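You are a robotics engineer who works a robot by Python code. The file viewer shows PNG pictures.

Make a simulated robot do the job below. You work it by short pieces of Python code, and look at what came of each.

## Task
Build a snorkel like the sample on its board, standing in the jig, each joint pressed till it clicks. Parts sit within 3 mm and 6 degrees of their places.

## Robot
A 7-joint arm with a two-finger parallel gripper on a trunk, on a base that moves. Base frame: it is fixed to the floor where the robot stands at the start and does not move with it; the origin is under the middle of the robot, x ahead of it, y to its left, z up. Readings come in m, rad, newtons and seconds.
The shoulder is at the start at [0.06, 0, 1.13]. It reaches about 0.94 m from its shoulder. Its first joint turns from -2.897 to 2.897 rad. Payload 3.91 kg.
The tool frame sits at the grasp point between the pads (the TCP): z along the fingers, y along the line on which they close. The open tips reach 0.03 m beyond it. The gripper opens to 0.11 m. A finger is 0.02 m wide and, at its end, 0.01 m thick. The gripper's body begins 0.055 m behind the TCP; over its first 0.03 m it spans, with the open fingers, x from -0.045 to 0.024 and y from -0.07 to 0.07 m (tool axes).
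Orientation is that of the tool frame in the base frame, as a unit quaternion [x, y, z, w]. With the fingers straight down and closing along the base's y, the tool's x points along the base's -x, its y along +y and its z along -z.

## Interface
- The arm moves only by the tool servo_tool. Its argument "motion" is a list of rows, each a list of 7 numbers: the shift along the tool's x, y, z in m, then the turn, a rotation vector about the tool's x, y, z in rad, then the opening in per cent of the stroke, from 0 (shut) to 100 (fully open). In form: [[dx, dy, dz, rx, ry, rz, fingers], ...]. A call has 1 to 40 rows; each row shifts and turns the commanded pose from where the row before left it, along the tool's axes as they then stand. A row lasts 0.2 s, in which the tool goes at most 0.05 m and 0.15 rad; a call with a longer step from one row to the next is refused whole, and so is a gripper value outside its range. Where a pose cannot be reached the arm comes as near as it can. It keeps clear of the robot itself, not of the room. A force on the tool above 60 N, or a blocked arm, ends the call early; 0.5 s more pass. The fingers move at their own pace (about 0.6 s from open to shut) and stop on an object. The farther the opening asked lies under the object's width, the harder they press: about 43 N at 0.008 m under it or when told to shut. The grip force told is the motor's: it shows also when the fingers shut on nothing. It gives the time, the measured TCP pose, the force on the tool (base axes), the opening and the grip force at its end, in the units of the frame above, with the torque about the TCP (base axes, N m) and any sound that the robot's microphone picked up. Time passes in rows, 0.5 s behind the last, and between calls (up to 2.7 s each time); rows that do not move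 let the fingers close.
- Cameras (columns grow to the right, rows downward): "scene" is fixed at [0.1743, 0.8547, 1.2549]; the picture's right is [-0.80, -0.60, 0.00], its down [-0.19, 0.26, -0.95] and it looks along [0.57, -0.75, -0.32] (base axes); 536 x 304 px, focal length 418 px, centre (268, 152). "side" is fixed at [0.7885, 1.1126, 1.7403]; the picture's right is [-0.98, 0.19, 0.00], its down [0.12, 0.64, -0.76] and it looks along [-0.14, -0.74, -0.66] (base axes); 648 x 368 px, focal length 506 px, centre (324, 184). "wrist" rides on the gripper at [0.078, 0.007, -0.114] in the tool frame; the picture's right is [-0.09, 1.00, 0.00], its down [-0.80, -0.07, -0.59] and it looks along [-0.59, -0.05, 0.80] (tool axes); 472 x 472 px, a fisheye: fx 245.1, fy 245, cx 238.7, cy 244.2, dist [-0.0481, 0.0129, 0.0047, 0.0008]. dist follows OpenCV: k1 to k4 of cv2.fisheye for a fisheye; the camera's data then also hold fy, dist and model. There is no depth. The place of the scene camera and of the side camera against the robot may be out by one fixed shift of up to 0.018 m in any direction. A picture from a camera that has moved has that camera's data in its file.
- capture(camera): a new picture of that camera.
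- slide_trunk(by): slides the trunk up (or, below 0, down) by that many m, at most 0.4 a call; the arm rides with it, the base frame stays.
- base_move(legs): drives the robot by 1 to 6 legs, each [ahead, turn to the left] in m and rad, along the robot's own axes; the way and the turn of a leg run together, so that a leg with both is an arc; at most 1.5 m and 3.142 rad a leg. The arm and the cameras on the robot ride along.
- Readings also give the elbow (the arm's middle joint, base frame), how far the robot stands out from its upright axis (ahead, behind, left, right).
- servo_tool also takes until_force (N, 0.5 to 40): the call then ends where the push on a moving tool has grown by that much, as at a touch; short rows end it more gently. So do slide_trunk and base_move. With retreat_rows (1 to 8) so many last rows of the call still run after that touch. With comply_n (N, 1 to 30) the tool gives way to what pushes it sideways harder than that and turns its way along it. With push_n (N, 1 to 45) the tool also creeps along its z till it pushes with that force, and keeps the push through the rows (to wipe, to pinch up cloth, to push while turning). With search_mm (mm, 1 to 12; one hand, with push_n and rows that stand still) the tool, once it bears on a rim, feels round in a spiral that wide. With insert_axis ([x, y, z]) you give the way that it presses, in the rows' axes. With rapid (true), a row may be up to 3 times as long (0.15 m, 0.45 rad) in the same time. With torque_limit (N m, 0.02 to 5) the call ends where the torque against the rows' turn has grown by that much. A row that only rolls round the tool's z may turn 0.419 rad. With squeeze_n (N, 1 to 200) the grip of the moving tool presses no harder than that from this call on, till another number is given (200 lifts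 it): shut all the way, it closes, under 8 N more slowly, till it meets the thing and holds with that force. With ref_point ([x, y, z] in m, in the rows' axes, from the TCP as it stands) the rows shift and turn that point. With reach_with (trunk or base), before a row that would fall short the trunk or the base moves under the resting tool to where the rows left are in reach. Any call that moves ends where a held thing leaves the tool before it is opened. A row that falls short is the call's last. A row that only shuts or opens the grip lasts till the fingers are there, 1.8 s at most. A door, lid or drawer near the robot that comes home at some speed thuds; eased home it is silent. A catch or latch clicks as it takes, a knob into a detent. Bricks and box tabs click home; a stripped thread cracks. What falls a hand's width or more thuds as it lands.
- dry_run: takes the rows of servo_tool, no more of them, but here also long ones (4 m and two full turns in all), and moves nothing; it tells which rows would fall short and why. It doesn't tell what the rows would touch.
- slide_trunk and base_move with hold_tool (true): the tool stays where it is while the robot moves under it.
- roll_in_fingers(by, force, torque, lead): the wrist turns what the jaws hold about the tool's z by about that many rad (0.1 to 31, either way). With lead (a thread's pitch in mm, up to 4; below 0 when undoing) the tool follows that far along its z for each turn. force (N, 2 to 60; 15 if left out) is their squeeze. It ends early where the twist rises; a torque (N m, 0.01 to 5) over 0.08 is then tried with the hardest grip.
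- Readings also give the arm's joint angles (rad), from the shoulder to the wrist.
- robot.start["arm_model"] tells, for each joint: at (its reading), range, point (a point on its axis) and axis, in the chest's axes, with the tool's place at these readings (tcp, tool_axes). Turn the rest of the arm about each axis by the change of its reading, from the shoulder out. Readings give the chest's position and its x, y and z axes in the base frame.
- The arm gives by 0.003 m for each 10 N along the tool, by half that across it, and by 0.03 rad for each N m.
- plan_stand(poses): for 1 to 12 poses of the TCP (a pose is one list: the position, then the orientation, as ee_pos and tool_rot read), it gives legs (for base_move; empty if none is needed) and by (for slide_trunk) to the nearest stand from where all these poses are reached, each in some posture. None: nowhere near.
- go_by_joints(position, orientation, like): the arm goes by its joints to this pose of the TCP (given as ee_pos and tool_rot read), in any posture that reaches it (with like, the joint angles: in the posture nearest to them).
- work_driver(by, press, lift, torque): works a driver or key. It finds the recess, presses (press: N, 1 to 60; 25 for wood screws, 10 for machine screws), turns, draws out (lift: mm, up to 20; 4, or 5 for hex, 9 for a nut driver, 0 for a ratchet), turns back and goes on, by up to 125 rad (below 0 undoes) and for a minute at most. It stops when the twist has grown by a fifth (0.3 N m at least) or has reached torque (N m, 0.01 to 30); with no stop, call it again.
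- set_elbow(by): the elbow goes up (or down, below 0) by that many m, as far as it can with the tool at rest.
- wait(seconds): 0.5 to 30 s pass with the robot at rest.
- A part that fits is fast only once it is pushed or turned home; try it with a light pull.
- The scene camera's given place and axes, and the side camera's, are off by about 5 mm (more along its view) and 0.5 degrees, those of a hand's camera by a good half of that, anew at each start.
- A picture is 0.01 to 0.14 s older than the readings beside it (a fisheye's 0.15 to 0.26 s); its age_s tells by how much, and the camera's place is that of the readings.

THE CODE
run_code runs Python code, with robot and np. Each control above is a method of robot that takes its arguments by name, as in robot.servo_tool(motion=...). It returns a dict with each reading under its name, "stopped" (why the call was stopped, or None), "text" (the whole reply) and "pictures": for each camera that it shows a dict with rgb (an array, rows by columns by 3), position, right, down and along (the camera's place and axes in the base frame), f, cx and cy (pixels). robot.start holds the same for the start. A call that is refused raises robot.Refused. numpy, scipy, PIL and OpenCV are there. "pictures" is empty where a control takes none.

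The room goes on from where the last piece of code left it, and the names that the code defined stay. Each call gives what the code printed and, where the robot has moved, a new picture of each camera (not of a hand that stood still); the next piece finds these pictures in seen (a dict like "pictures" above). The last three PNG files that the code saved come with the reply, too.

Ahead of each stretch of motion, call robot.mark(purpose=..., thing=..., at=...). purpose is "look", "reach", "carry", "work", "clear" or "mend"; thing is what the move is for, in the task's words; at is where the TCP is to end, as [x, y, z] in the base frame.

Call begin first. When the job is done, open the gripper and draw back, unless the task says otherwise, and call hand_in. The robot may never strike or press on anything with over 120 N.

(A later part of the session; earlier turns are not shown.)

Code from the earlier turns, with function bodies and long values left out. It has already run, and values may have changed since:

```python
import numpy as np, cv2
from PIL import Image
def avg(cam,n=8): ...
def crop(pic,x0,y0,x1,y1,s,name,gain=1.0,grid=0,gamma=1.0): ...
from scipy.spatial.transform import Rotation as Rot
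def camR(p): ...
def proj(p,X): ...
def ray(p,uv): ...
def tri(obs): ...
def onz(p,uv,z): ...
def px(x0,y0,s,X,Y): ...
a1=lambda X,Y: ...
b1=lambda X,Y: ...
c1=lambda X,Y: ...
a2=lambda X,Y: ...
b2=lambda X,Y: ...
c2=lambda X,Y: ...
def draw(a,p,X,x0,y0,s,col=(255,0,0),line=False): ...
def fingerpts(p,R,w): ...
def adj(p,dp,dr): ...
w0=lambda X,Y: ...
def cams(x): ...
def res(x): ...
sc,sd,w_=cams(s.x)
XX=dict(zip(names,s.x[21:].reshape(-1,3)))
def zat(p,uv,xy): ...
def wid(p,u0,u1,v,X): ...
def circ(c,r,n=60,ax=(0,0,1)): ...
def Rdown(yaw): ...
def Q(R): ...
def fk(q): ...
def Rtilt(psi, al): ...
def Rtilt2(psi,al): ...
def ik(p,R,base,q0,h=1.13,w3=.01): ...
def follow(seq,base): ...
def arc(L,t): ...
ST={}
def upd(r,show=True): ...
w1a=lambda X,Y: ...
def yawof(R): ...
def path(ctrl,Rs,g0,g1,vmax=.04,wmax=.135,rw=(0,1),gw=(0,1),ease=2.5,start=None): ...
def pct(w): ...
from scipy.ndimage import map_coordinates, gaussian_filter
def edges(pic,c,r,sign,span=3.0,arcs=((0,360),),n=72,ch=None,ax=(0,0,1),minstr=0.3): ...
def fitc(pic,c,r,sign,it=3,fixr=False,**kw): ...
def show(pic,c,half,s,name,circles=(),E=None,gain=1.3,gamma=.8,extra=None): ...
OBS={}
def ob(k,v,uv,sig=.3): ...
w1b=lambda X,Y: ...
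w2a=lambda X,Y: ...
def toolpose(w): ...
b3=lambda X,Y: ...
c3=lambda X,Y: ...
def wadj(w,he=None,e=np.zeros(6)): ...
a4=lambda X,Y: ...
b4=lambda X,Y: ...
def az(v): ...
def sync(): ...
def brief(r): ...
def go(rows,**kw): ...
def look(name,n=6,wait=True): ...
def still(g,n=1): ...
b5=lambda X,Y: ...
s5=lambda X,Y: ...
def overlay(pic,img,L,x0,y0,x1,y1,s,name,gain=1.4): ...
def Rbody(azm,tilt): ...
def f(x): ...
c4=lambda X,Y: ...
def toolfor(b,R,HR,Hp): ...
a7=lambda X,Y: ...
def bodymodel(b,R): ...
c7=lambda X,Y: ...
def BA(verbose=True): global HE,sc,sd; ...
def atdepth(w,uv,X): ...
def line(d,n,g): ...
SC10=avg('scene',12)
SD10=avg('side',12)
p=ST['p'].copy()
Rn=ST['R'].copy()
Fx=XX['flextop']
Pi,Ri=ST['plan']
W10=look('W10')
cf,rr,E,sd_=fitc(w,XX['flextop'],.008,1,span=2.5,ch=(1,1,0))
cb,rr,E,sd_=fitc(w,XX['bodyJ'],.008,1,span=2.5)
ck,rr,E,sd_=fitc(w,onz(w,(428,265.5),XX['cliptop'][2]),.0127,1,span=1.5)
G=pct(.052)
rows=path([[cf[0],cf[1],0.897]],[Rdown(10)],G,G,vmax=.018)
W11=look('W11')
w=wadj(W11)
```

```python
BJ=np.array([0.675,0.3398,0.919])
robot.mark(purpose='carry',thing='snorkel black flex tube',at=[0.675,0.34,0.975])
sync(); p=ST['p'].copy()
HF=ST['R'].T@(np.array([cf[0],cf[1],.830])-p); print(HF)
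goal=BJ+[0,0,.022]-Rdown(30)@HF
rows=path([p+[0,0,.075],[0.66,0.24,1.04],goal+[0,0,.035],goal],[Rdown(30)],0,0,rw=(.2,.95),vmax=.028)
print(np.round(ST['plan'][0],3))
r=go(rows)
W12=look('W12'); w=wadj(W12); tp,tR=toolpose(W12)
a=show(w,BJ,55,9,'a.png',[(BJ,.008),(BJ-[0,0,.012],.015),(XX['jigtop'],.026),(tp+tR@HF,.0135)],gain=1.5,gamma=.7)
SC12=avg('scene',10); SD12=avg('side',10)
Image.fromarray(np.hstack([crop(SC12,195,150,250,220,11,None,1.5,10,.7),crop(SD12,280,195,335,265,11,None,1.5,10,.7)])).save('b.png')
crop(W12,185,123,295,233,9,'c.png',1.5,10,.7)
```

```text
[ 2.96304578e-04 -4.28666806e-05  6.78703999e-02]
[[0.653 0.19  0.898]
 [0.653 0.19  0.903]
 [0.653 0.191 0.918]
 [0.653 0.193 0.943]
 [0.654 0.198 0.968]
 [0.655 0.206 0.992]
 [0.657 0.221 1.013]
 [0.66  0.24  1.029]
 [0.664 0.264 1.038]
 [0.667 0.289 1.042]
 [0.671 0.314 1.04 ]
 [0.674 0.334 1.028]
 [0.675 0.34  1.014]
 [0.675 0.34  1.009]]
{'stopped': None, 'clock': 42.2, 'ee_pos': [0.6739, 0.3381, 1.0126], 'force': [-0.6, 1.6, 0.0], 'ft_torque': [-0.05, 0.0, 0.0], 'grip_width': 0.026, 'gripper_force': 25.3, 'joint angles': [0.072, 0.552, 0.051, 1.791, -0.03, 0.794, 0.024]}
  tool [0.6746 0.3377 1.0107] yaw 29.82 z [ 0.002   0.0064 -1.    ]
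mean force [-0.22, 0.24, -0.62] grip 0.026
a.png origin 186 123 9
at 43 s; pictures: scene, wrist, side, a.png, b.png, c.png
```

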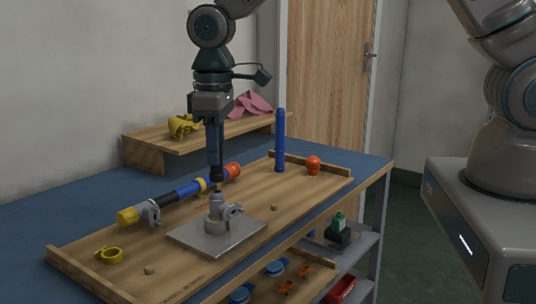

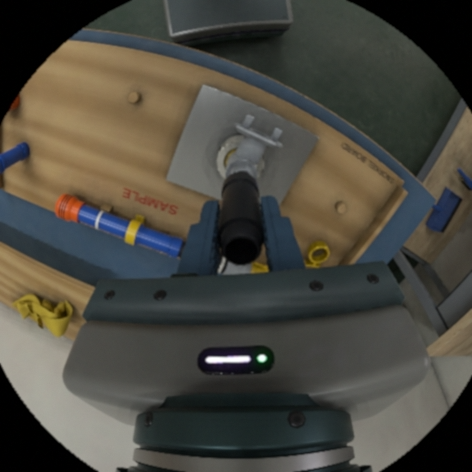

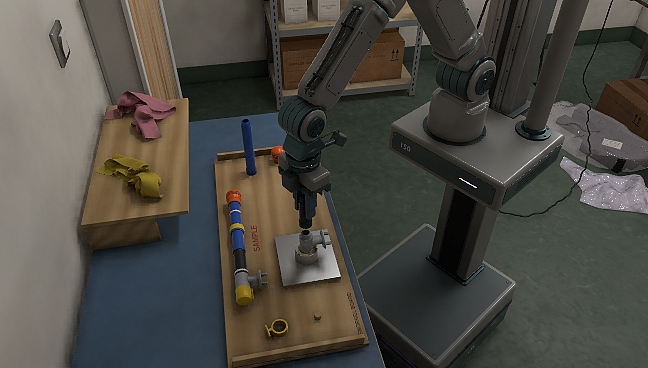

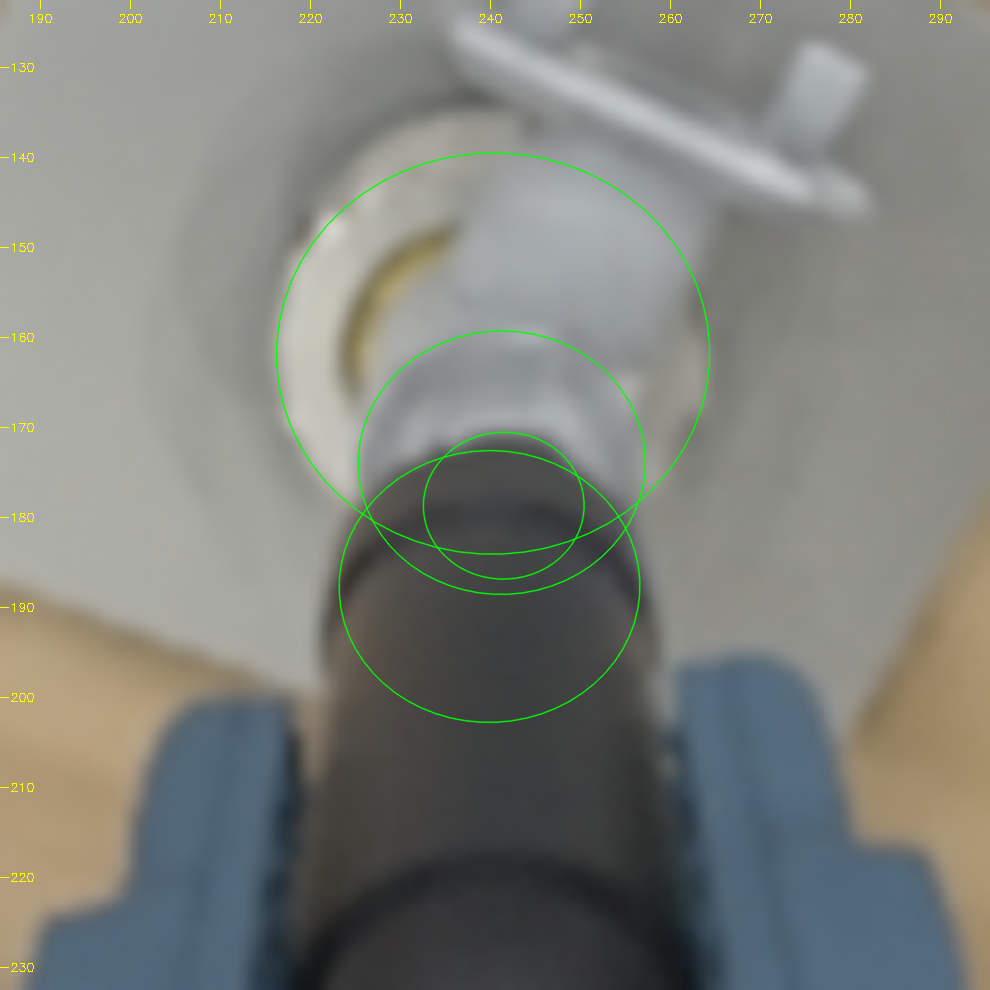

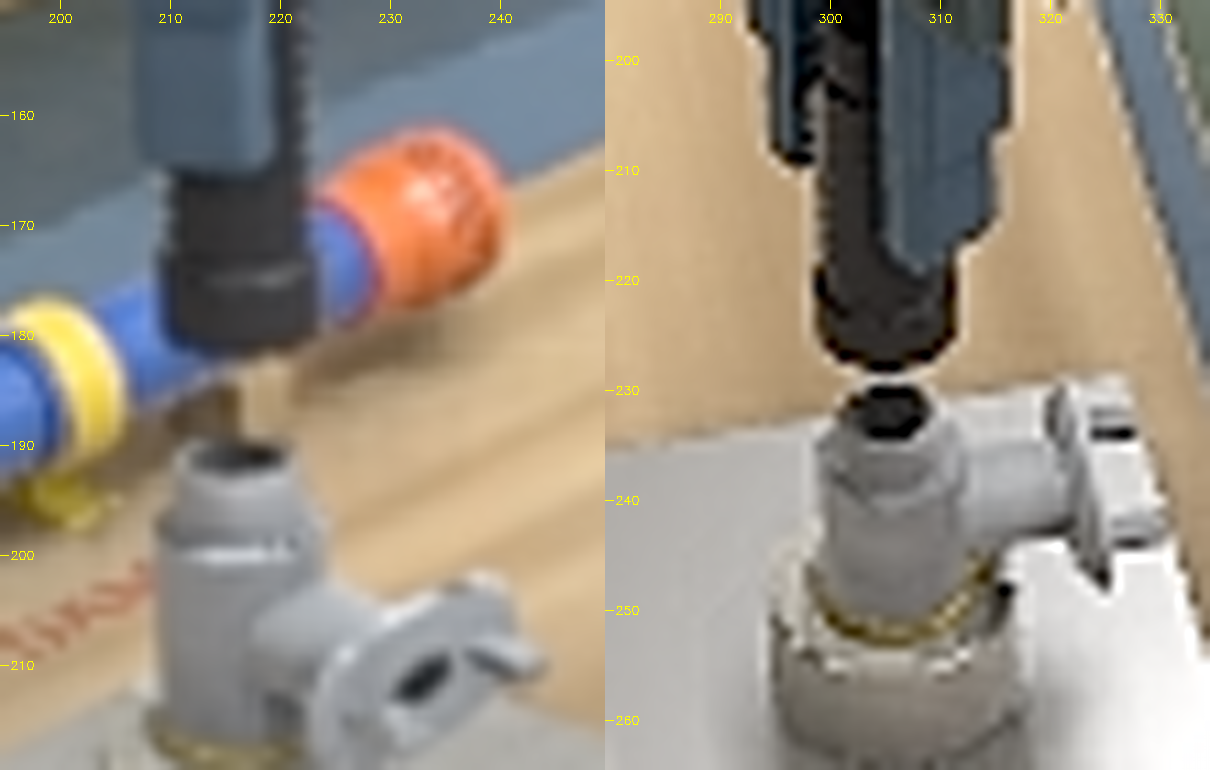

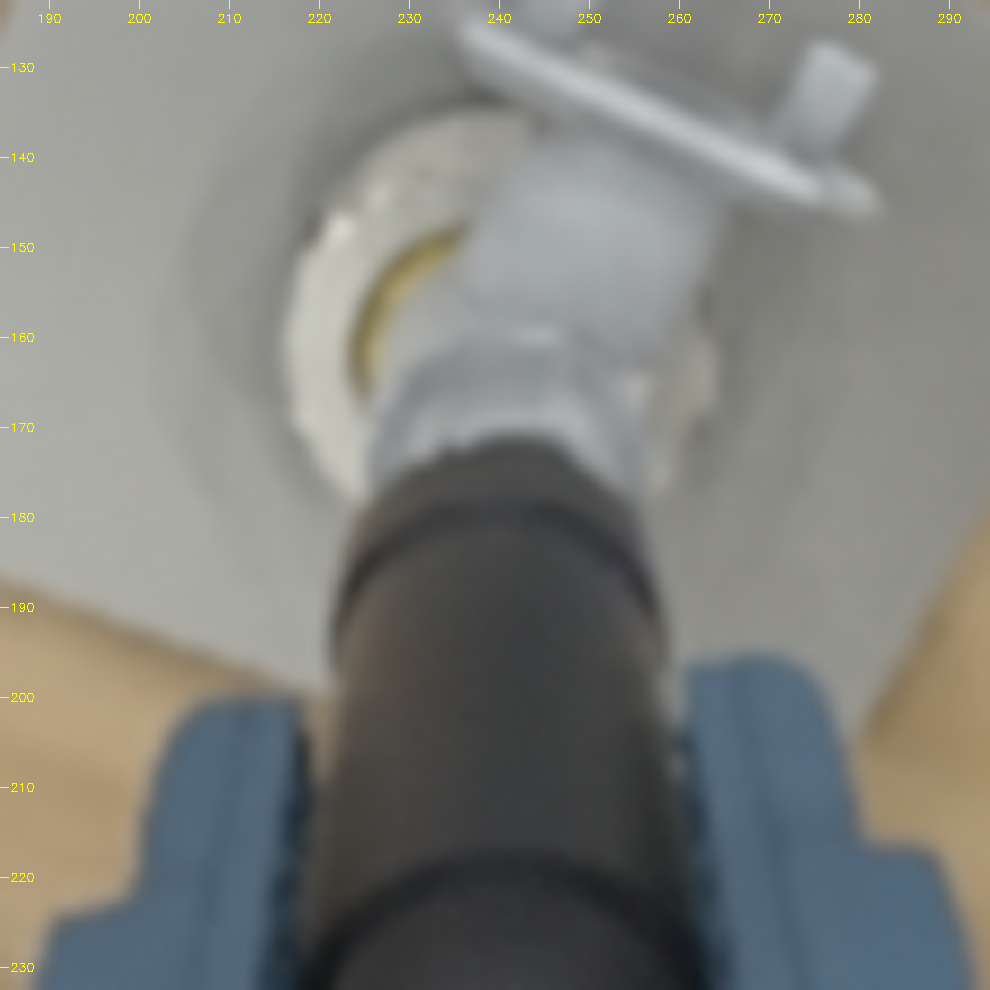

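```python
def turnrow(Rgoal,n):
    return Rot.from_matrix(ST['R'].T@Rgoal).as_rotvec()/n
rows=line([.0005,.0013,-.018],3,0)+line([0,0,-.021],7,0)
r=go(rows,until_force=6,comply_n=3)
print('bottom',ST['p']+ST['R']@HF)
```

```text
{'stopped': "stopped in row 10: the force on the tool changed by as much as was asked; the commanded pose now lies on the row's line, as far along as the tool got", 'clock': 45.4, 'ee_pos': [0.6739, 0.3392, 0.9766], 'force': [0.1, 0.5, 1.8], 'ft_torque': [0.06, 0.0, -0.03], 'grip_width': 0.026, 'gripper_force': 25.7, 'joint angles': [0.066, 0.613, 0.047, 1.806, -0.033, 0.717, 0.03]}
  >> heard: snap
  >> stopped in row 10: the force on the tool changed by as much as was asked; the commanded pose now lies on the row's line, as far along as the tool got
  tool [0.674  0.3399 0.9758] yaw 29.75 z [ 0.0036  0.0074 -1.    ]
bottom [0.67399954 0.34021332 0.90793149]
at 45 s; pictures: scene, wrist, side
```

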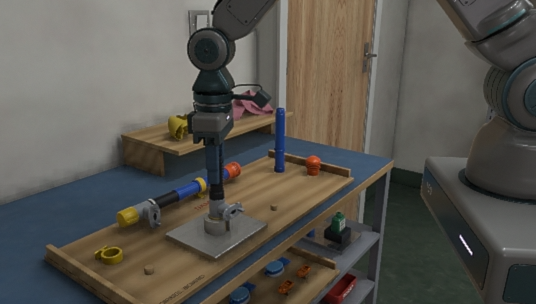

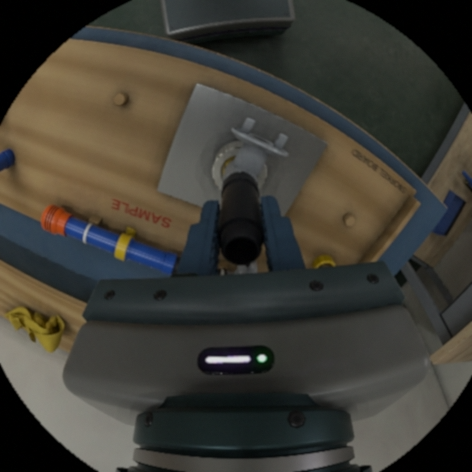

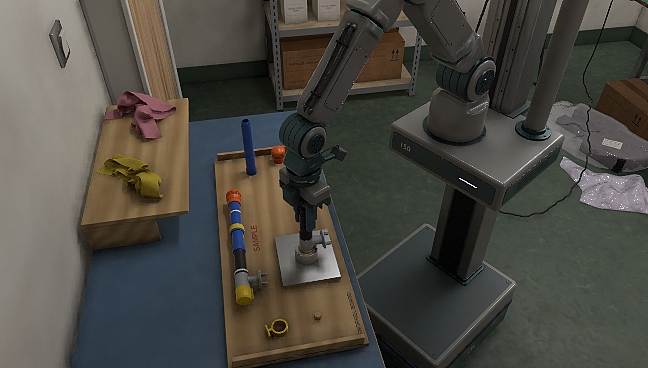

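```python
robot.mark(purpose='work',thing='snorkel black flex tube',at=ST['p'].tolist())
z0=ST['p'][2]
r=go(line([0,0,-.008],4,0),until_force=16)
SCa=avg('scene',8); print('bottom',ST['p']+ST['R']@HF)
r=go(line([0,0,.006],3,0),until_force=5)
W13=look('W13'); SCb=avg('scene',8); print('bottom',ST['p']+ST['R']@HF)
Image.fromarray(np.hstack([crop(SC12,195,170,250,240,8,None,1.5,10,.7),crop(SCa,195,170,250,240,8,None,1.5,10,.7),crop(SCb,195,170,250,240,8,None,1.5,10,.7)])).save('a.png')
```

```text
{'stopped': "stopped in row 4: the force on the tool changed by as much as was asked; the commanded pose now lies on the row's line, as far along as the tool got", 'clock': 47.0, 'ee_pos': [0.6742, 0.3395, 0.9765], 'force': [-0.2, -0.4, 3.3], 'ft_torque': [0.0, 0.04, -0.02], 'grip_width': 0.026, 'gripper_force': 24.8, 'joint angles': [0.066, 0.614, 0.045, 1.805, -0.033, 0.717, 0.03]}
  >> stopped in row 4: the force on the tool changed by as much as was asked; the commanded pose now lies on the row's line, as far along as the tool got
  tool [0.6743 0.3402 0.9757] yaw 29.76 z [ 0.0041  0.0068 -1.    ]
bottom [0.67430136 0.34051675 0.9078535 ]
{'stopped': None, 'clock': 48.0, 'ee_pos': [0.6738, 0.3394, 0.9811], 'force': [0.2, 1.7, -1.5], 'ft_torque': [-0.03, 0.01, 0.0], 'grip_width': 0.026, 'gripper_force': 25.1, 'joint angles': [0.066, 0.606, 0.047, 1.806, -0.033, 0.726, 0.03]}
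  tool [0.6747 0.34   0.9792] yaw 29.82 z [ 0.0015  0.0041 -1.    ]
mean force [-0.12, -0.61, -0.79] grip 0.026
bottom [0.67460484 0.34022982 0.91178468]
at 49 s; pictures: scene, wrist, side, a.png
```

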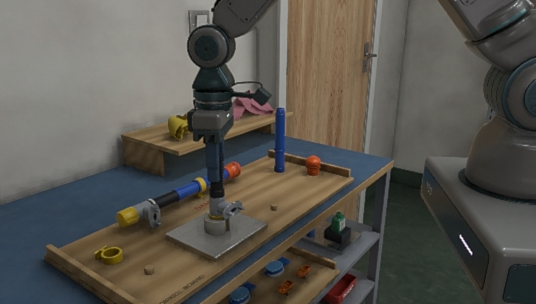

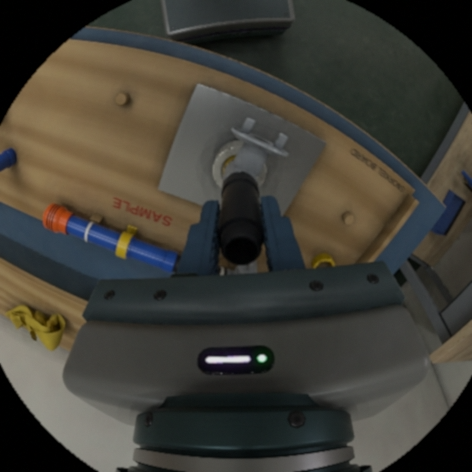

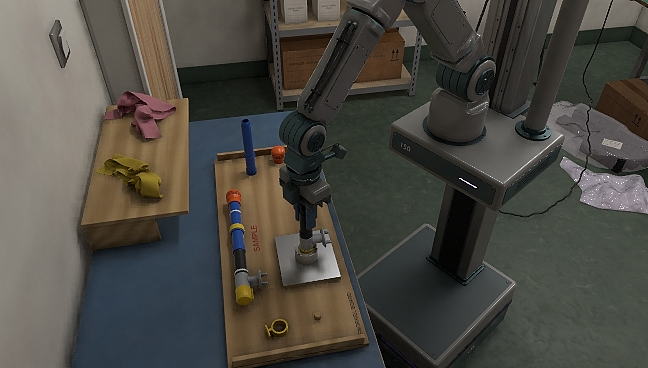

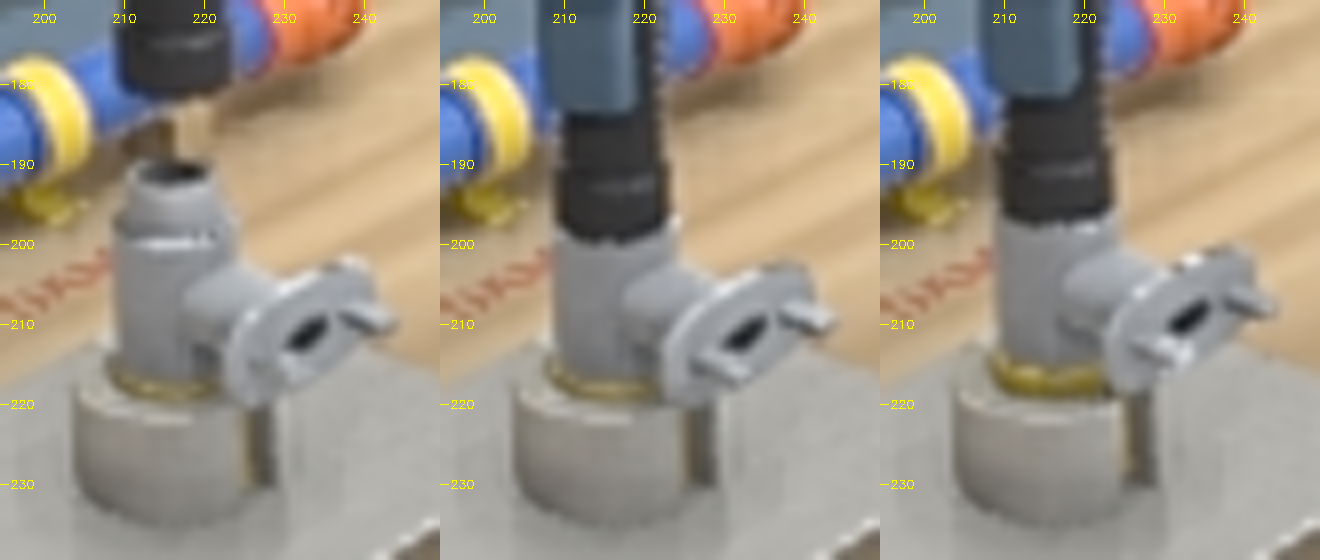

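```python
r=go(line([0,0,-.007],3,0),until_force=4)
print('bottom',ST['p']+ST['R']@HF)
G=pct(.052); p=ST['p'].copy(); B=XX['barreltop']
robot.mark(purpose='clear',thing='snorkel black flex tube',at=(p+[0,0,.07]).tolist())
rows=path([p+[0,0,.11],[0.73,0.15,1.1],[B[0],B[1],1.09],[B[0],B[1],1.047]],[Rdown(15)],G,G,rw=(.15,.9),vmax=.04)
print(np.round(ST['plan'][0],3))
r=go(still(G)+rows[:0]) if False else None
robot.mark(purpose='reach',thing='snorkel blue barrel',at=[float(B[0]),float(B[1]),0.965])
r=go(still(G)+rows)
W14=look('W14'); w=wadj(W14)
a=show(w,B-[0,0,.05],55,9,'a.png',[(B,.008),(B*[1,1,0]+[0,0,.83],.0135)],gain=1.6,gamma=.7)
```

```text
{'stopped': "stopped in row 3: the force on the tool changed by as much as was asked; the commanded pose now lies on the row's line, as far along as the tool got", 'clock': 49.8, 'ee_pos': [0.6753, 0.3395, 0.9765], 'force': [0.3, 0.9, 0.6], 'ft_torque': [-0.02, -0.02, -0.01], 'grip_width': 0.026, 'gripper_force': 25.3, 'joint angles': [0.066, 0.614, 0.045, 1.803, -0.033, 0.721, 0.03]}
  >> stopped in row 3: the force on the tool changed by as much as was asked; the commanded pose now lies on the row's line, as far along as the tool got
  tool [0.6758 0.3411 0.9766] yaw 29.77 z [ 0.0028  0.004  -1.    ]
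bottom [0.67574654 0.34123054 0.90876132]
[[6.760e-01 3.410e-01 9.770e-01]
 [6.760e-01 3.410e-01 9.840e-01]
 [6.760e-01 3.390e-01 1.008e+00]
 [6.790e-01 3.280e-01 1.043e+00]
 [6.860e-01 3.040e-01 1.073e+00]
 [6.960e-01 2.700e-01 1.089e+00]
 [7.070e-01 2.330e-01 1.094e+00]
 [7.170e-01 1.950e-01 1.096e+00]
 [7.280e-01 1.570e-01 1.097e+00]
 [7.390e-01 1.200e-01 1.097e+00]
 [7.500e-01 8.200e-02 1.095e+00]
 [7.610e-01 4.500e-02 1.091e+00]
 [7.700e-01 1.300e-02 1.075e+00]
 [7.730e-01 2.000e-03 1.055e+00]
 [7.730e-01 1.000e-03 1.047e+00]]
{'stopped': None, 'clock': 53.4, 'ee_pos': [0.7707, -0.0041, 1.049], 'force': [0.4, -0.2, 0.0], 'ft_torque': [-0.04, 0.02, 0.0], 'grip_width': 0.0519, 'gripper_force': 0.0, 'joint angles': [0.639, 0.581, -0.113, 1.614, 0.084, 0.955, -0.492]}
  tool [ 0.7727 -0.0038  1.0482] yaw 15.21 z [-0.0039  0.0057 -1.    ]
mean force [0.6, 0.2, -0.18] grip 0.0519
a.png origin 189 122 9
at 54 s; pictures: scene, wrist, side, a.png
```

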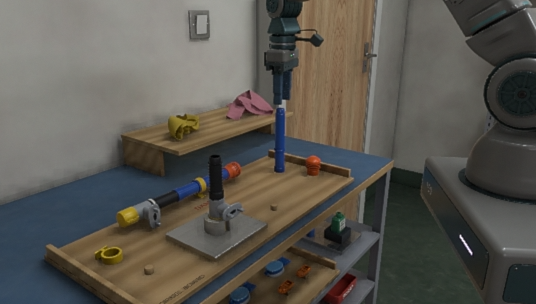

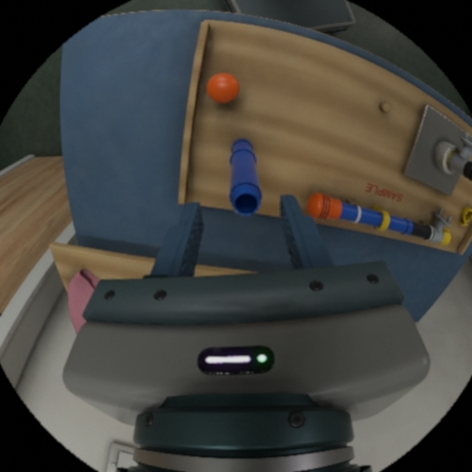

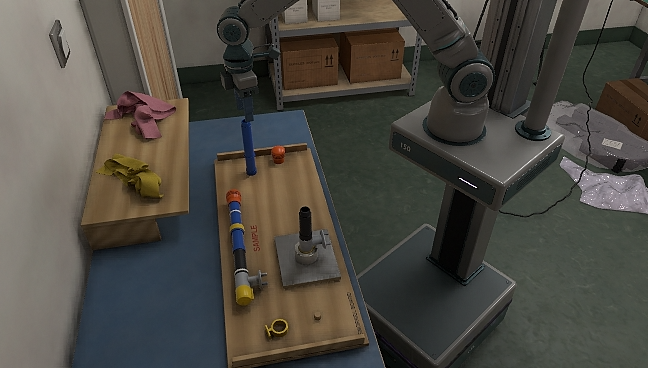

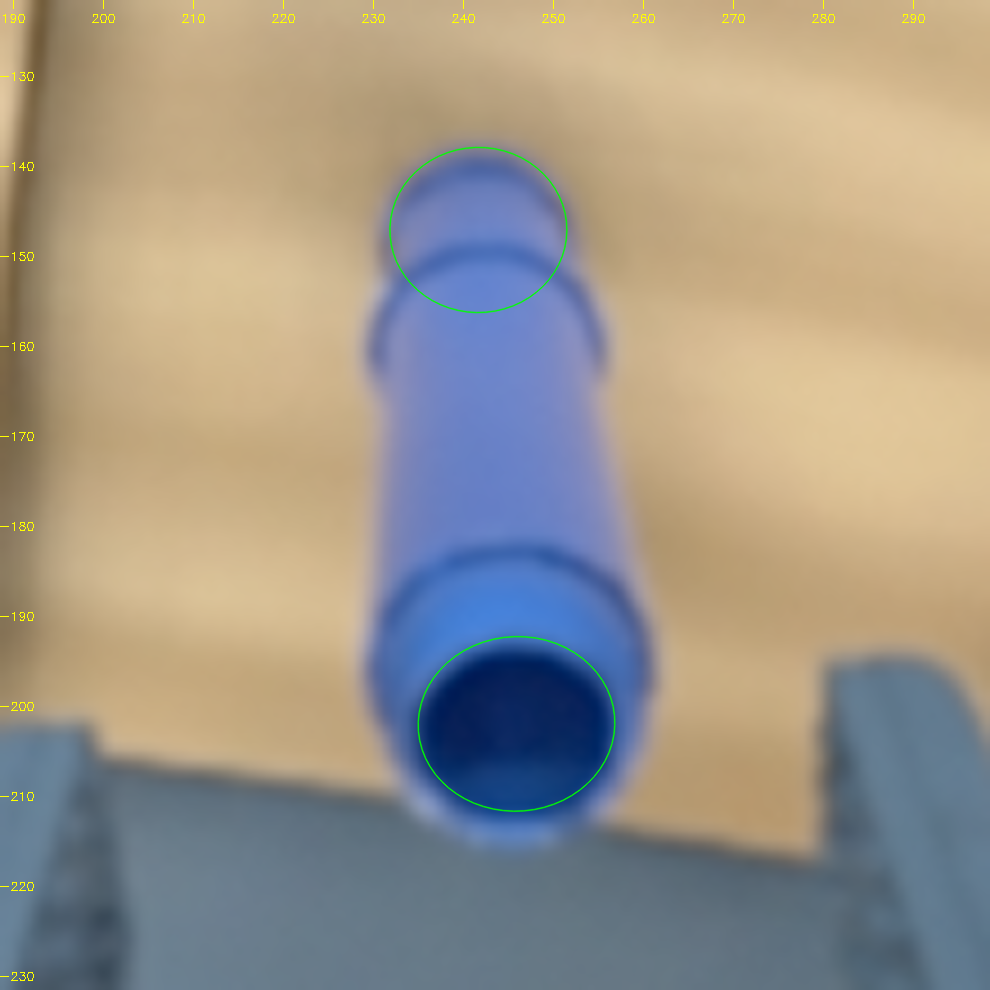

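```python
cb,rr,E,sd_=fitc(w,B,.008,1,span=2.5,ch=(0,.5,1)); print(cb,rr,sd_); ob('barreltop','W14',proj(w,cb)[0],.25)
cc,rr,E,sd_=fitc(w,XX['cap'],.02,-1,span=2.5,ch=(1,-1,0),arcs=((-60,120),)); print(cc,rr,sd_)
BA(['barreltop','cap','cliptop','bodyJ','flextop'])
w=wadj(W14); cb=onz(w,OBS['barreltop']['W14'][0],XX['barreltop'][2]); print(cb)
cbot,rr,E,sd_=fitc(w,cb*[1,1,0]+[0,0,.8305],.0138,0,span=2,ch=(-1,0,1),arcs=((115,275),),fixr=True); print('bottom',cbot,sd_)
sync(); G=pct(.052)
rows=path([[cb[0],cb[1],1.02],[cb[0],cb[1],0.968]],[Rdown(15)],G,G,vmax=.02)
r=go(rows)
print(cb-ST['p'])
```

```text
[0.77427185 0.00114196 1.00246572] 0.008069619718882282 0.09896370750986125
[ 0.69343845 -0.03663375  0.86616907] 0.018677648216282178 0.09317075796743124
cost 21.4 209 HE [ 0.0009 -0.0009 -0.0011 -0.0007 -0.0012  0.0016] +- [0.0005 0.0004 0.0009 0.0019 0.0023 0.0018] fing [ 0.001  -0.0003]
  view W0 [ 0.5 -0.1  0.2 -0.  -0.8 -0.8]
  view W1 [-0.8  0.3  0.1  0.   0.5  0.6]
  view W10 [ 0.1 -0.4  0.  -0.2 -0.   0.1]
  view W14 [-0.4 -0.  -0.2 -0.   0.2  0. ]
  view W2 [ 0.2  0.  -0.1  0.  -0.1 -0.1]
  view W3 [-0.6 -0.3  0.4 -0.1  0.2  0.1]
  view W4 [ 0.3  0.3 -0.1  0.2 -0.1  0. ]
  view W7 [ 1.1  0.4 -0.3  0.3 -0.5  0.1]
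cliptop [0.7598 0.5147 0.8442] [1.  1.2 1.5]
barreltop [7.7370e-01 1.0000e-03 1.0025e+00] [0.8 0.6 1.2]
flextop [0.652  0.1894 0.9135] [0.4 0.4 1. ]
cap [ 0.6925 -0.0373  0.8662] [1.  1.2 1.6]
[0.77419624 0.00112852 1.00252059]
bottom [0.77390753 0.0010213  0.8305    ] 0.2599684576694768
{'stopped': None, 'clock': 55.6, 'ee_pos': [0.7743, 0.0037, 0.9676], 'force': [-0.1, 0.0, 0.9], 'ft_torque': [-0.02, 0.02, 0.03], 'grip_width': 0.0519, 'gripper_force': 0.0, 'joint angles': [0.628, 0.705, -0.105, 1.663, 0.094, 0.777, -0.476]}
  tool [0.7759 0.0036 0.9663] yaw 14.67 z [ 6.e-04 -7.e-04 -1.e+00]
[-0.0016662  -0.00246266  0.03618045]
at 56 s; pictures: scene, wrist, side
```

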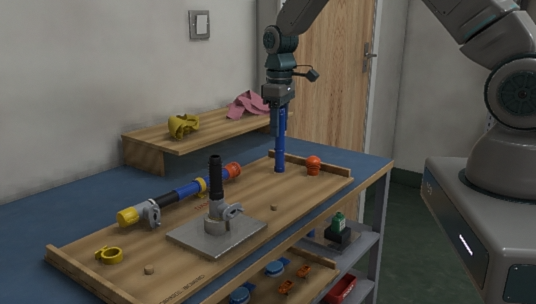

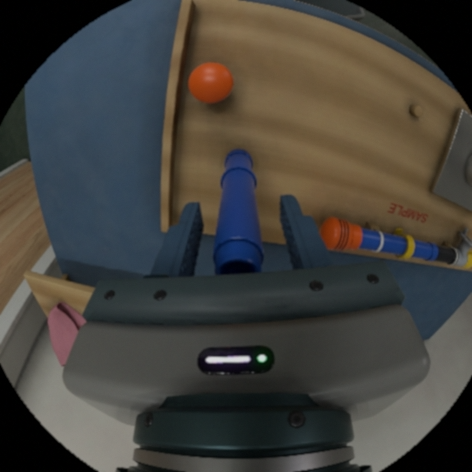

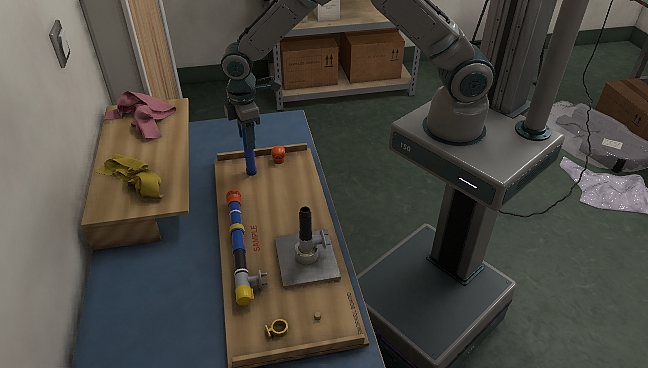

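```python
rows=line([-.0013,-.0022,-.002],1,pct(.04))+still(0,1)
r=go(rows,squeeze_n=25)
W15=look('W15'); w=wadj(W15); tp,tR=toolpose(W15)
print(cb-tp)
a=show(w,cb-[0,0,.07],70,7,'a.png',[(cb,.008),(cb-[0,0,.012],.012),(cb*[1,1,0]+[0,0,.893],.015),(cb*[1,1,0]+[0,0,.8305],.0138)],gain=1.6,gamma=.7)
```

```text
{'stopped': None, 'clock': 57.1, 'ee_pos': [0.7743, 0.0014, 0.9659], 'force': [0.0, -0.3, 0.3], 'ft_torque': [0.02, 0.04, -0.02], 'grip_width': 0.0248, 'gripper_force': 26.0, 'joint angles': [0.634, 0.71, -0.103, 1.663, 0.096, 0.771, -0.483]}
  tool [0.774  0.0021 0.9636] yaw 14.69 z [ 6.0e-04 -1.4e-03 -1.0e+00]
mean force [0.34, -0.05, 0.12] grip 0.0248
[ 0.00025388 -0.0010146   0.03889983]
a.png origin 168 140 7
at 58 s; pictures: scene, wrist, side, a.png
```

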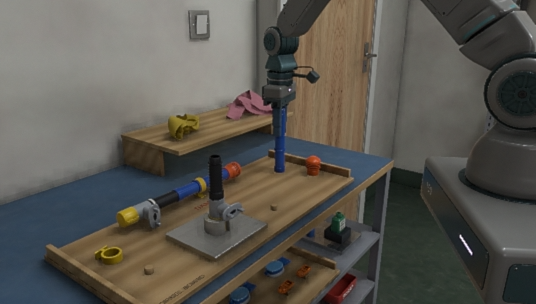

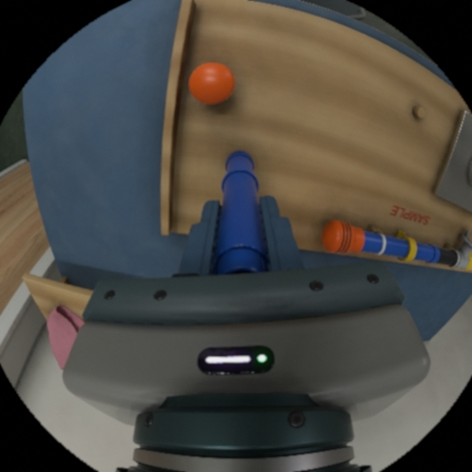

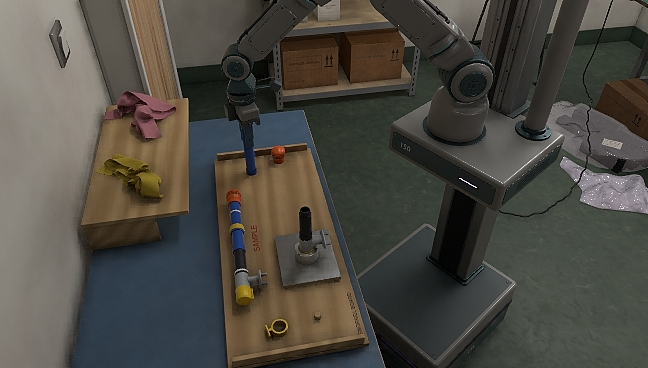

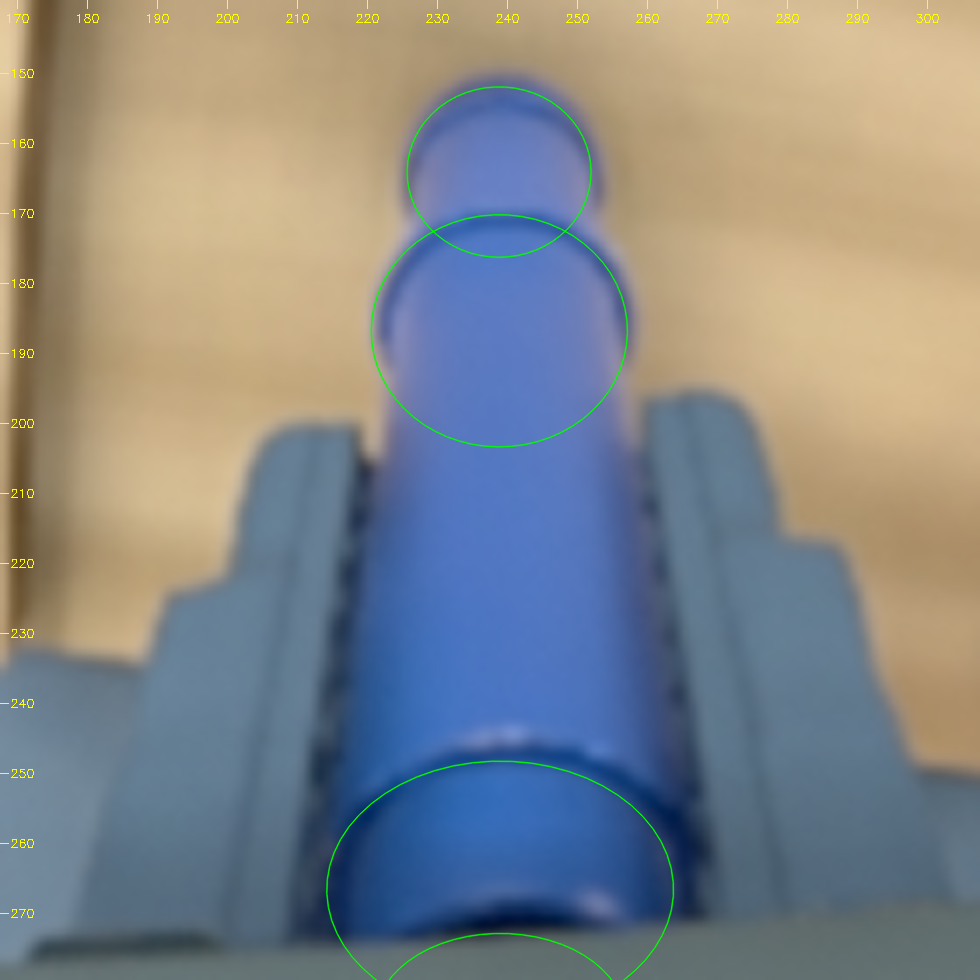

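```python
FJ=np.array([0.675,0.3402,0.9915])
HBar=np.array([0.001,0.0,0.1331])
robot.mark(purpose='carry',thing='snorkel blue barrel',at=[0.675,0.34,1.112])
sync(); p=ST['p'].copy()
goal=FJ+[0,0,.035]-Rdown(60)@HBar
rows=path([p+[0,0,.10],[0.73,0.15,1.18],goal+[0,0,.035],goal],[Rdown(60)],0,0,rw=(.15,.95),vmax=.032,ease=3)
print(np.round(ST['plan'][0],3))
r=go(rows)
W16=look('W16'); w=wadj(W16); tp,tR=toolpose(W16)
a=show(w,FJ,45,11,'a.png',[(FJ,.008),(FJ-[0,0,.012],.013),(XX['jigtop'],.026),(tp+tR@HBar,.0138)],gain=1.5,gamma=.6)
SC16=avg('scene',10); SD16=avg('side',10)
Image.fromarray(np.hstack([crop(SC16,190,80,245,200,8,None,1.5,10,.7),crop(SD16,275,140,330,260,8,None,1.5,10,.7)])).save('b.png')
crop(W16,195,110,285,200,11,'c.png',1.5,10,.6)
print(tp+tR@HBar)
```

```text
[[0.774 0.002 0.964]
 [0.774 0.002 0.969]
 [0.774 0.003 0.984]
 [0.773 0.006 1.01 ]
 [0.77  0.015 1.039]
 [0.766 0.028 1.067]
 [0.761 0.045 1.091]
 [0.755 0.065 1.113]
 [0.748 0.089 1.131]
 [0.741 0.113 1.147]
 [0.734 0.139 1.16 ]
 [0.726 0.165 1.171]
 [0.718 0.193 1.179]
 [0.71  0.222 1.185]
 [0.701 0.251 1.188]
 [0.693 0.28  1.189]
 [0.685 0.309 1.186]
 [0.678 0.332 1.177]
 [0.676 0.341 1.165]
 [0.676 0.341 1.16 ]]
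{'stopped': None, 'clock': 61.7, 'ee_pos': [0.6733, 0.3366, 1.1612], 'force': [0.4, 0.6, -0.9], 'ft_torque': [-0.02, 0.02, 0.05], 'grip_width': 0.0248, 'gripper_force': 26.1, 'joint angles': [0.155, 0.375, 0.162, 1.611, -0.063, 1.162, -0.473]}
  tool [0.6729 0.3389 1.1582] yaw 60.04 z [-0.0026 -0.0011 -1.    ]
mean force [-0.22, -0.52, -0.11] grip 0.0248
a.png origin 193 112 11
[0.67220317 0.33802087 1.02502963]
at 62 s; pictures: scene, wrist, side, a.png, b.png, c.png
```

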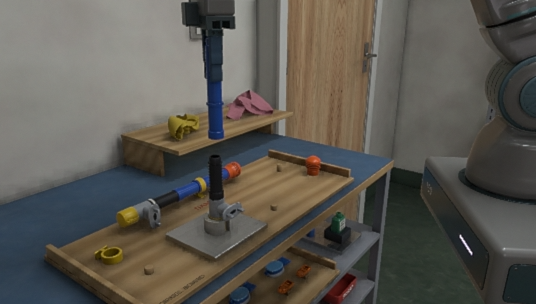

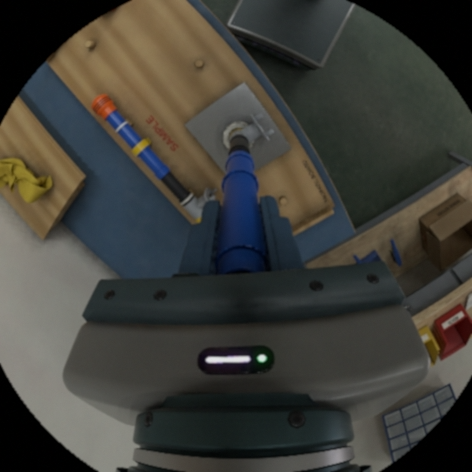

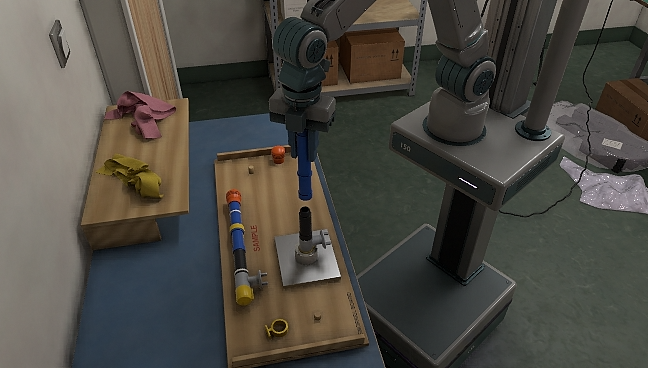

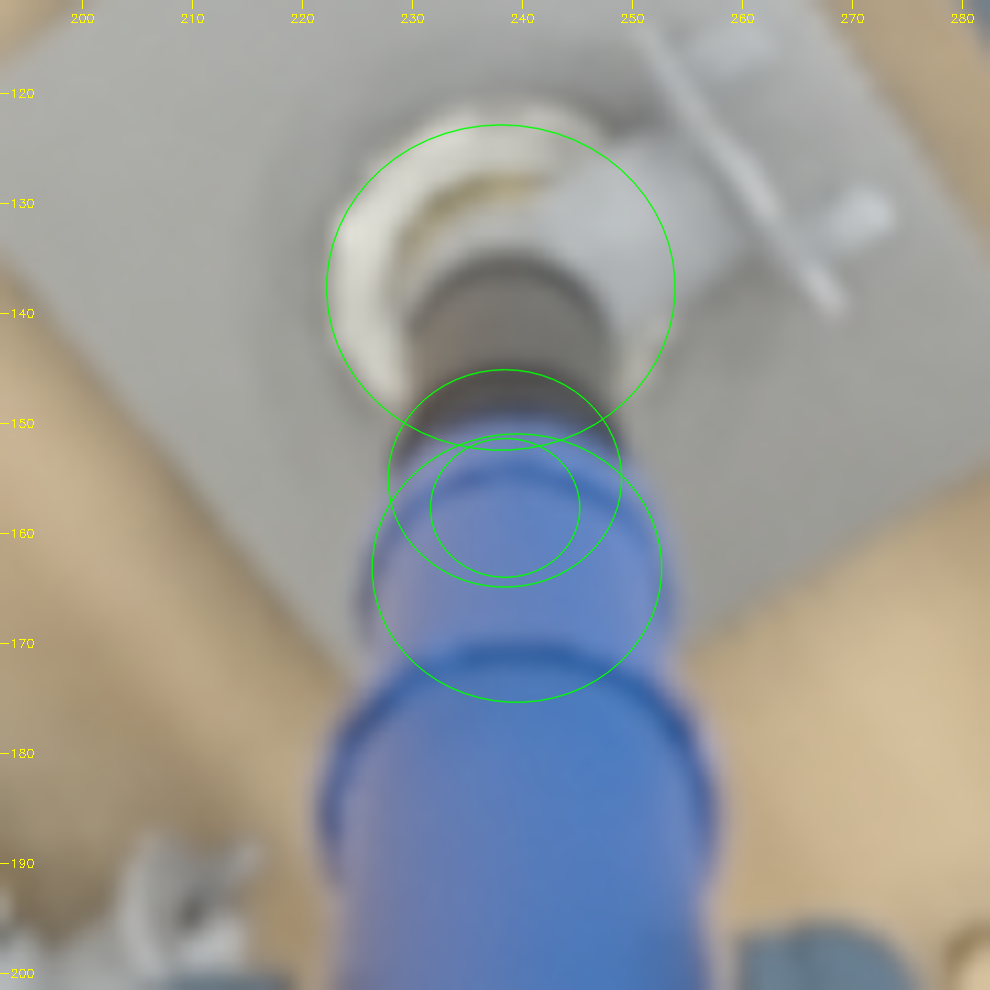

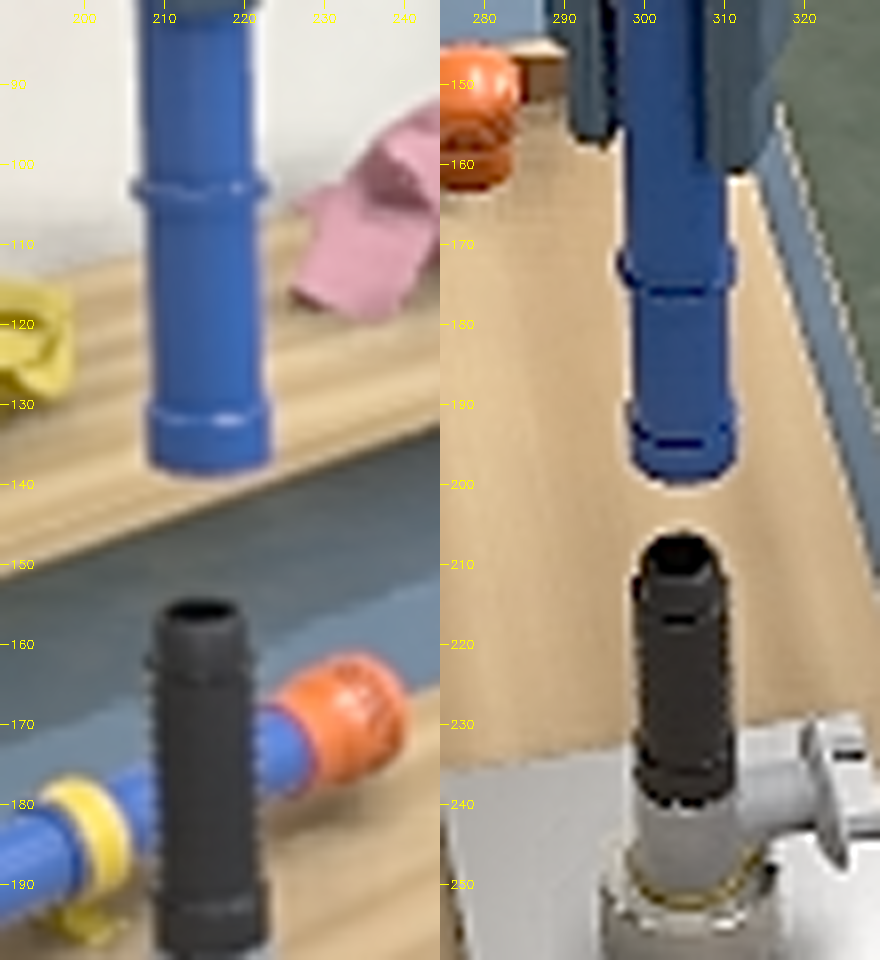

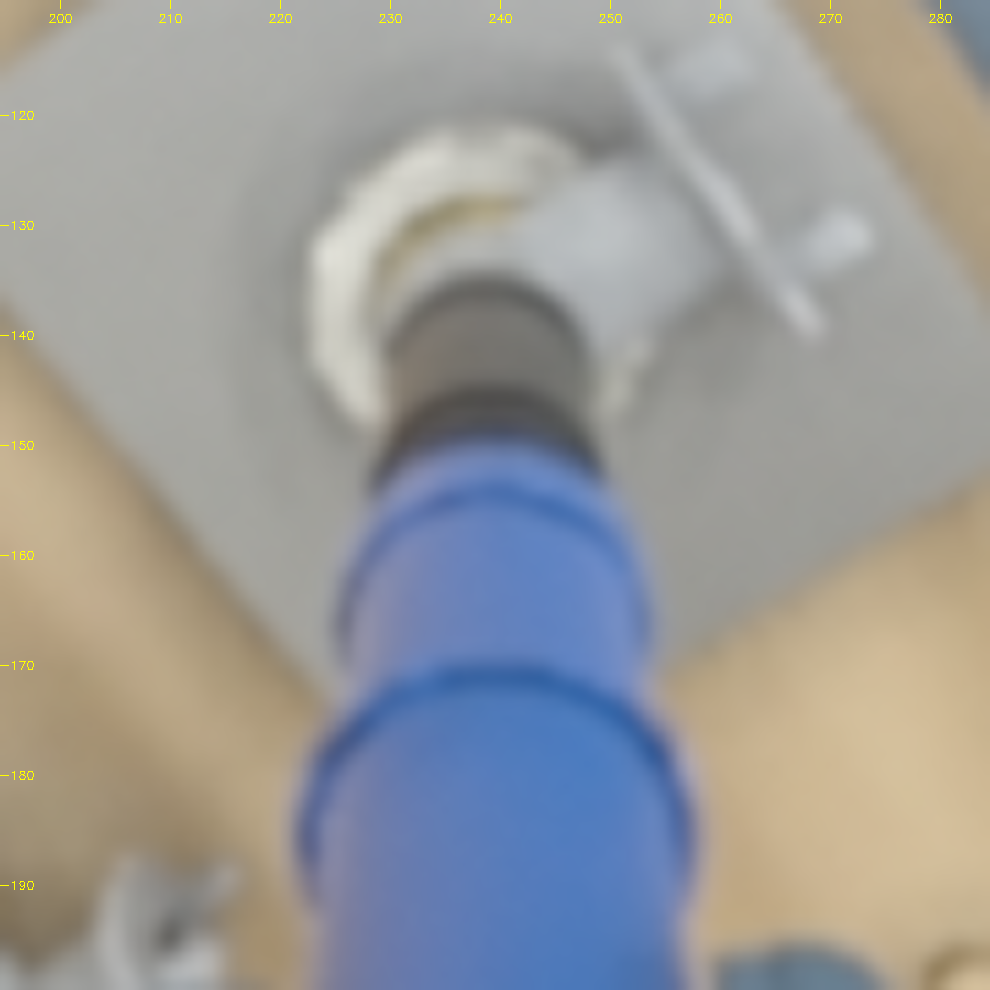

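```python
def silh(pic,img,c,r,ch,sgn=1,half=3,rows_=3):
    # sideways offset (m, along picture's right) and radius of an upright cylinder's outline at point c
    im=gaussian_filter(img['f32']@np.array(ch,float),.4); d=c-pic['position']; d[2]=0; d/=np.linalg.norm(d); e=np.array([d[1],-d[0],0]); out=[]
    for s_ in(-1,1):
        t=np.arange(-.004,.004,.0001); pr=0
        for dz in np.linspace(-.002,.002,rows_*2+1):
            uv=proj(pic,c+[0,0,dz]+np.outer(s_*(r+t),e)); pr=pr+map_coordinates(im,[uv[:,1],uv[:,0]],order=3)
        g=np.abs(np.gradient(pr)); i=np.argmax(g); lo=max(0,i-10); hi=i+11; out.append(r+np.sum(t[lo:hi]*g[lo:hi]**2)/np.sum(g[lo:hi]**2))
    return (out[1]-out[0])/2,(out[0]+out[1])/2,e
def locate(SCi,SDi,c,r,ch):
    A=[];b=[];rs=[]
    for pic,img in((sc,SCi),(sd,SDi)):
        o,rr,e=silh(pic,img,np.array(c,float),r,ch); A.append(e[:2]); b.append(o); rs.append(rr)
    return np.round(np.array(c[:2])+np.linalg.solve(np.array(A),np.array(b)),4),np.round(b,4),np.round(rs,4)
for z,r_,ch in((1.031,.0138,(1,.5,0)),(1.06,.012,(1,.5,0)),(1.11,.012,(1,.5,0)),(.985,.0105,(1,1,1)),(.965,.012,(1,1,1)),(.94,.012,(1,1,1))):
    print(z,locate(SC16,SD16,[.674,.339,z],r_,ch))
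rows=path([ST['p']+[.0024,.0018,-.015],ST['p']+[.0024,.0018,-.029]],[Rdown(60)],0,0,vmax=.01,ease=1.5)
r=go(rows)
W17=look('W17'); tp,tR=toolpose(W17); print(tp+tR@HBar)
SC17=avg('scene',10); SD17=avg('side',10)
for z,r_,ch in((1.003,.0138,(1,.5,0)),(1.03,.012,(1,.5,0)),(1.08,.012,(1,.5,0)),(.985,.0105,(1,1,1)),(.965,.012,(1,1,1)),(.94,.012,(1,1,1))):
    print(z,locate(SC17,SD17,[.675,.340,z],r_,ch))
Image.fromarray(np.hstack([crop(SC17,195,130,235,185,14,None,1.5,10,.7),crop(SD17,285,180,325,235,14,None,1.5,10,.7)])).save('b.png')
```

```text
1.031 (array([0.6729, 0.3374]), array([0.0019, 0.0008]), array([0.0139, 0.0136]))
1.06 (array([0.673 , 0.3372]), array([0.002 , 0.0007]), array([0.0122, 0.0122]))
1.11 (array([0.6729, 0.3372]), array([0.0021, 0.0009]), array([0.0125, 0.0127]))
0.985 (array([0.6752, 0.3399]), array([-0.0015, -0.0011]), array([0.0106, 0.0107]))
0.965 (array([0.6755, 0.3396]), array([-0.0015, -0.0014]), array([0.0117, 0.013 ]))
0.94 (array([0.6747, 0.3406]), array([-0.0016, -0.0005]), array([0.0113, 0.0129]))
{'stopped': None, 'clock': 63.5, 'ee_pos': [0.6769, 0.3414, 1.1301], 'force': [-0.5, -0.1, 0.3], 'ft_torque': [0.01, -0.01, 0.0], 'grip_width': 0.0248, 'gripper_force': 25.6, 'joint angles': [0.15, 0.414, 0.159, 1.641, -0.07, 1.094, -0.464]}
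  tool [0.6771 0.3432 1.1299] yaw 60.05 z [-0.001   0.0015 -1.    ]
mean force [-0.29, 0.0, -0.44] grip 0.0248
[0.67638067 0.34248984 0.99696163]
1.003 (array([0.6764, 0.3411]), array([-0.0018, -0.0012]), array([0.0125, 0.0139]))
1.03 (array([0.6766, 0.3412]), array([-0.0019, -0.0014]), array([0.0121, 0.0123]))
1.08 (array([0.6768, 0.3409]), array([-0.0018, -0.0016]), array([0.012 , 0.0124]))
0.985 (array([0.6755, 0.3397]), array([-0.0001, -0.0005]), array([0.0106, 0.011 ]))
0.965 (array([0.6756, 0.3396]), array([-0.0001, -0.0006]), array([0.0117, 0.0129]))
0.94 (array([0.6748, 0.3405]), array([-0.0002,  0.0002]), array([0.0113, 0.0129]))
at 64 s; pictures: scene, wrist, side, b.png
```

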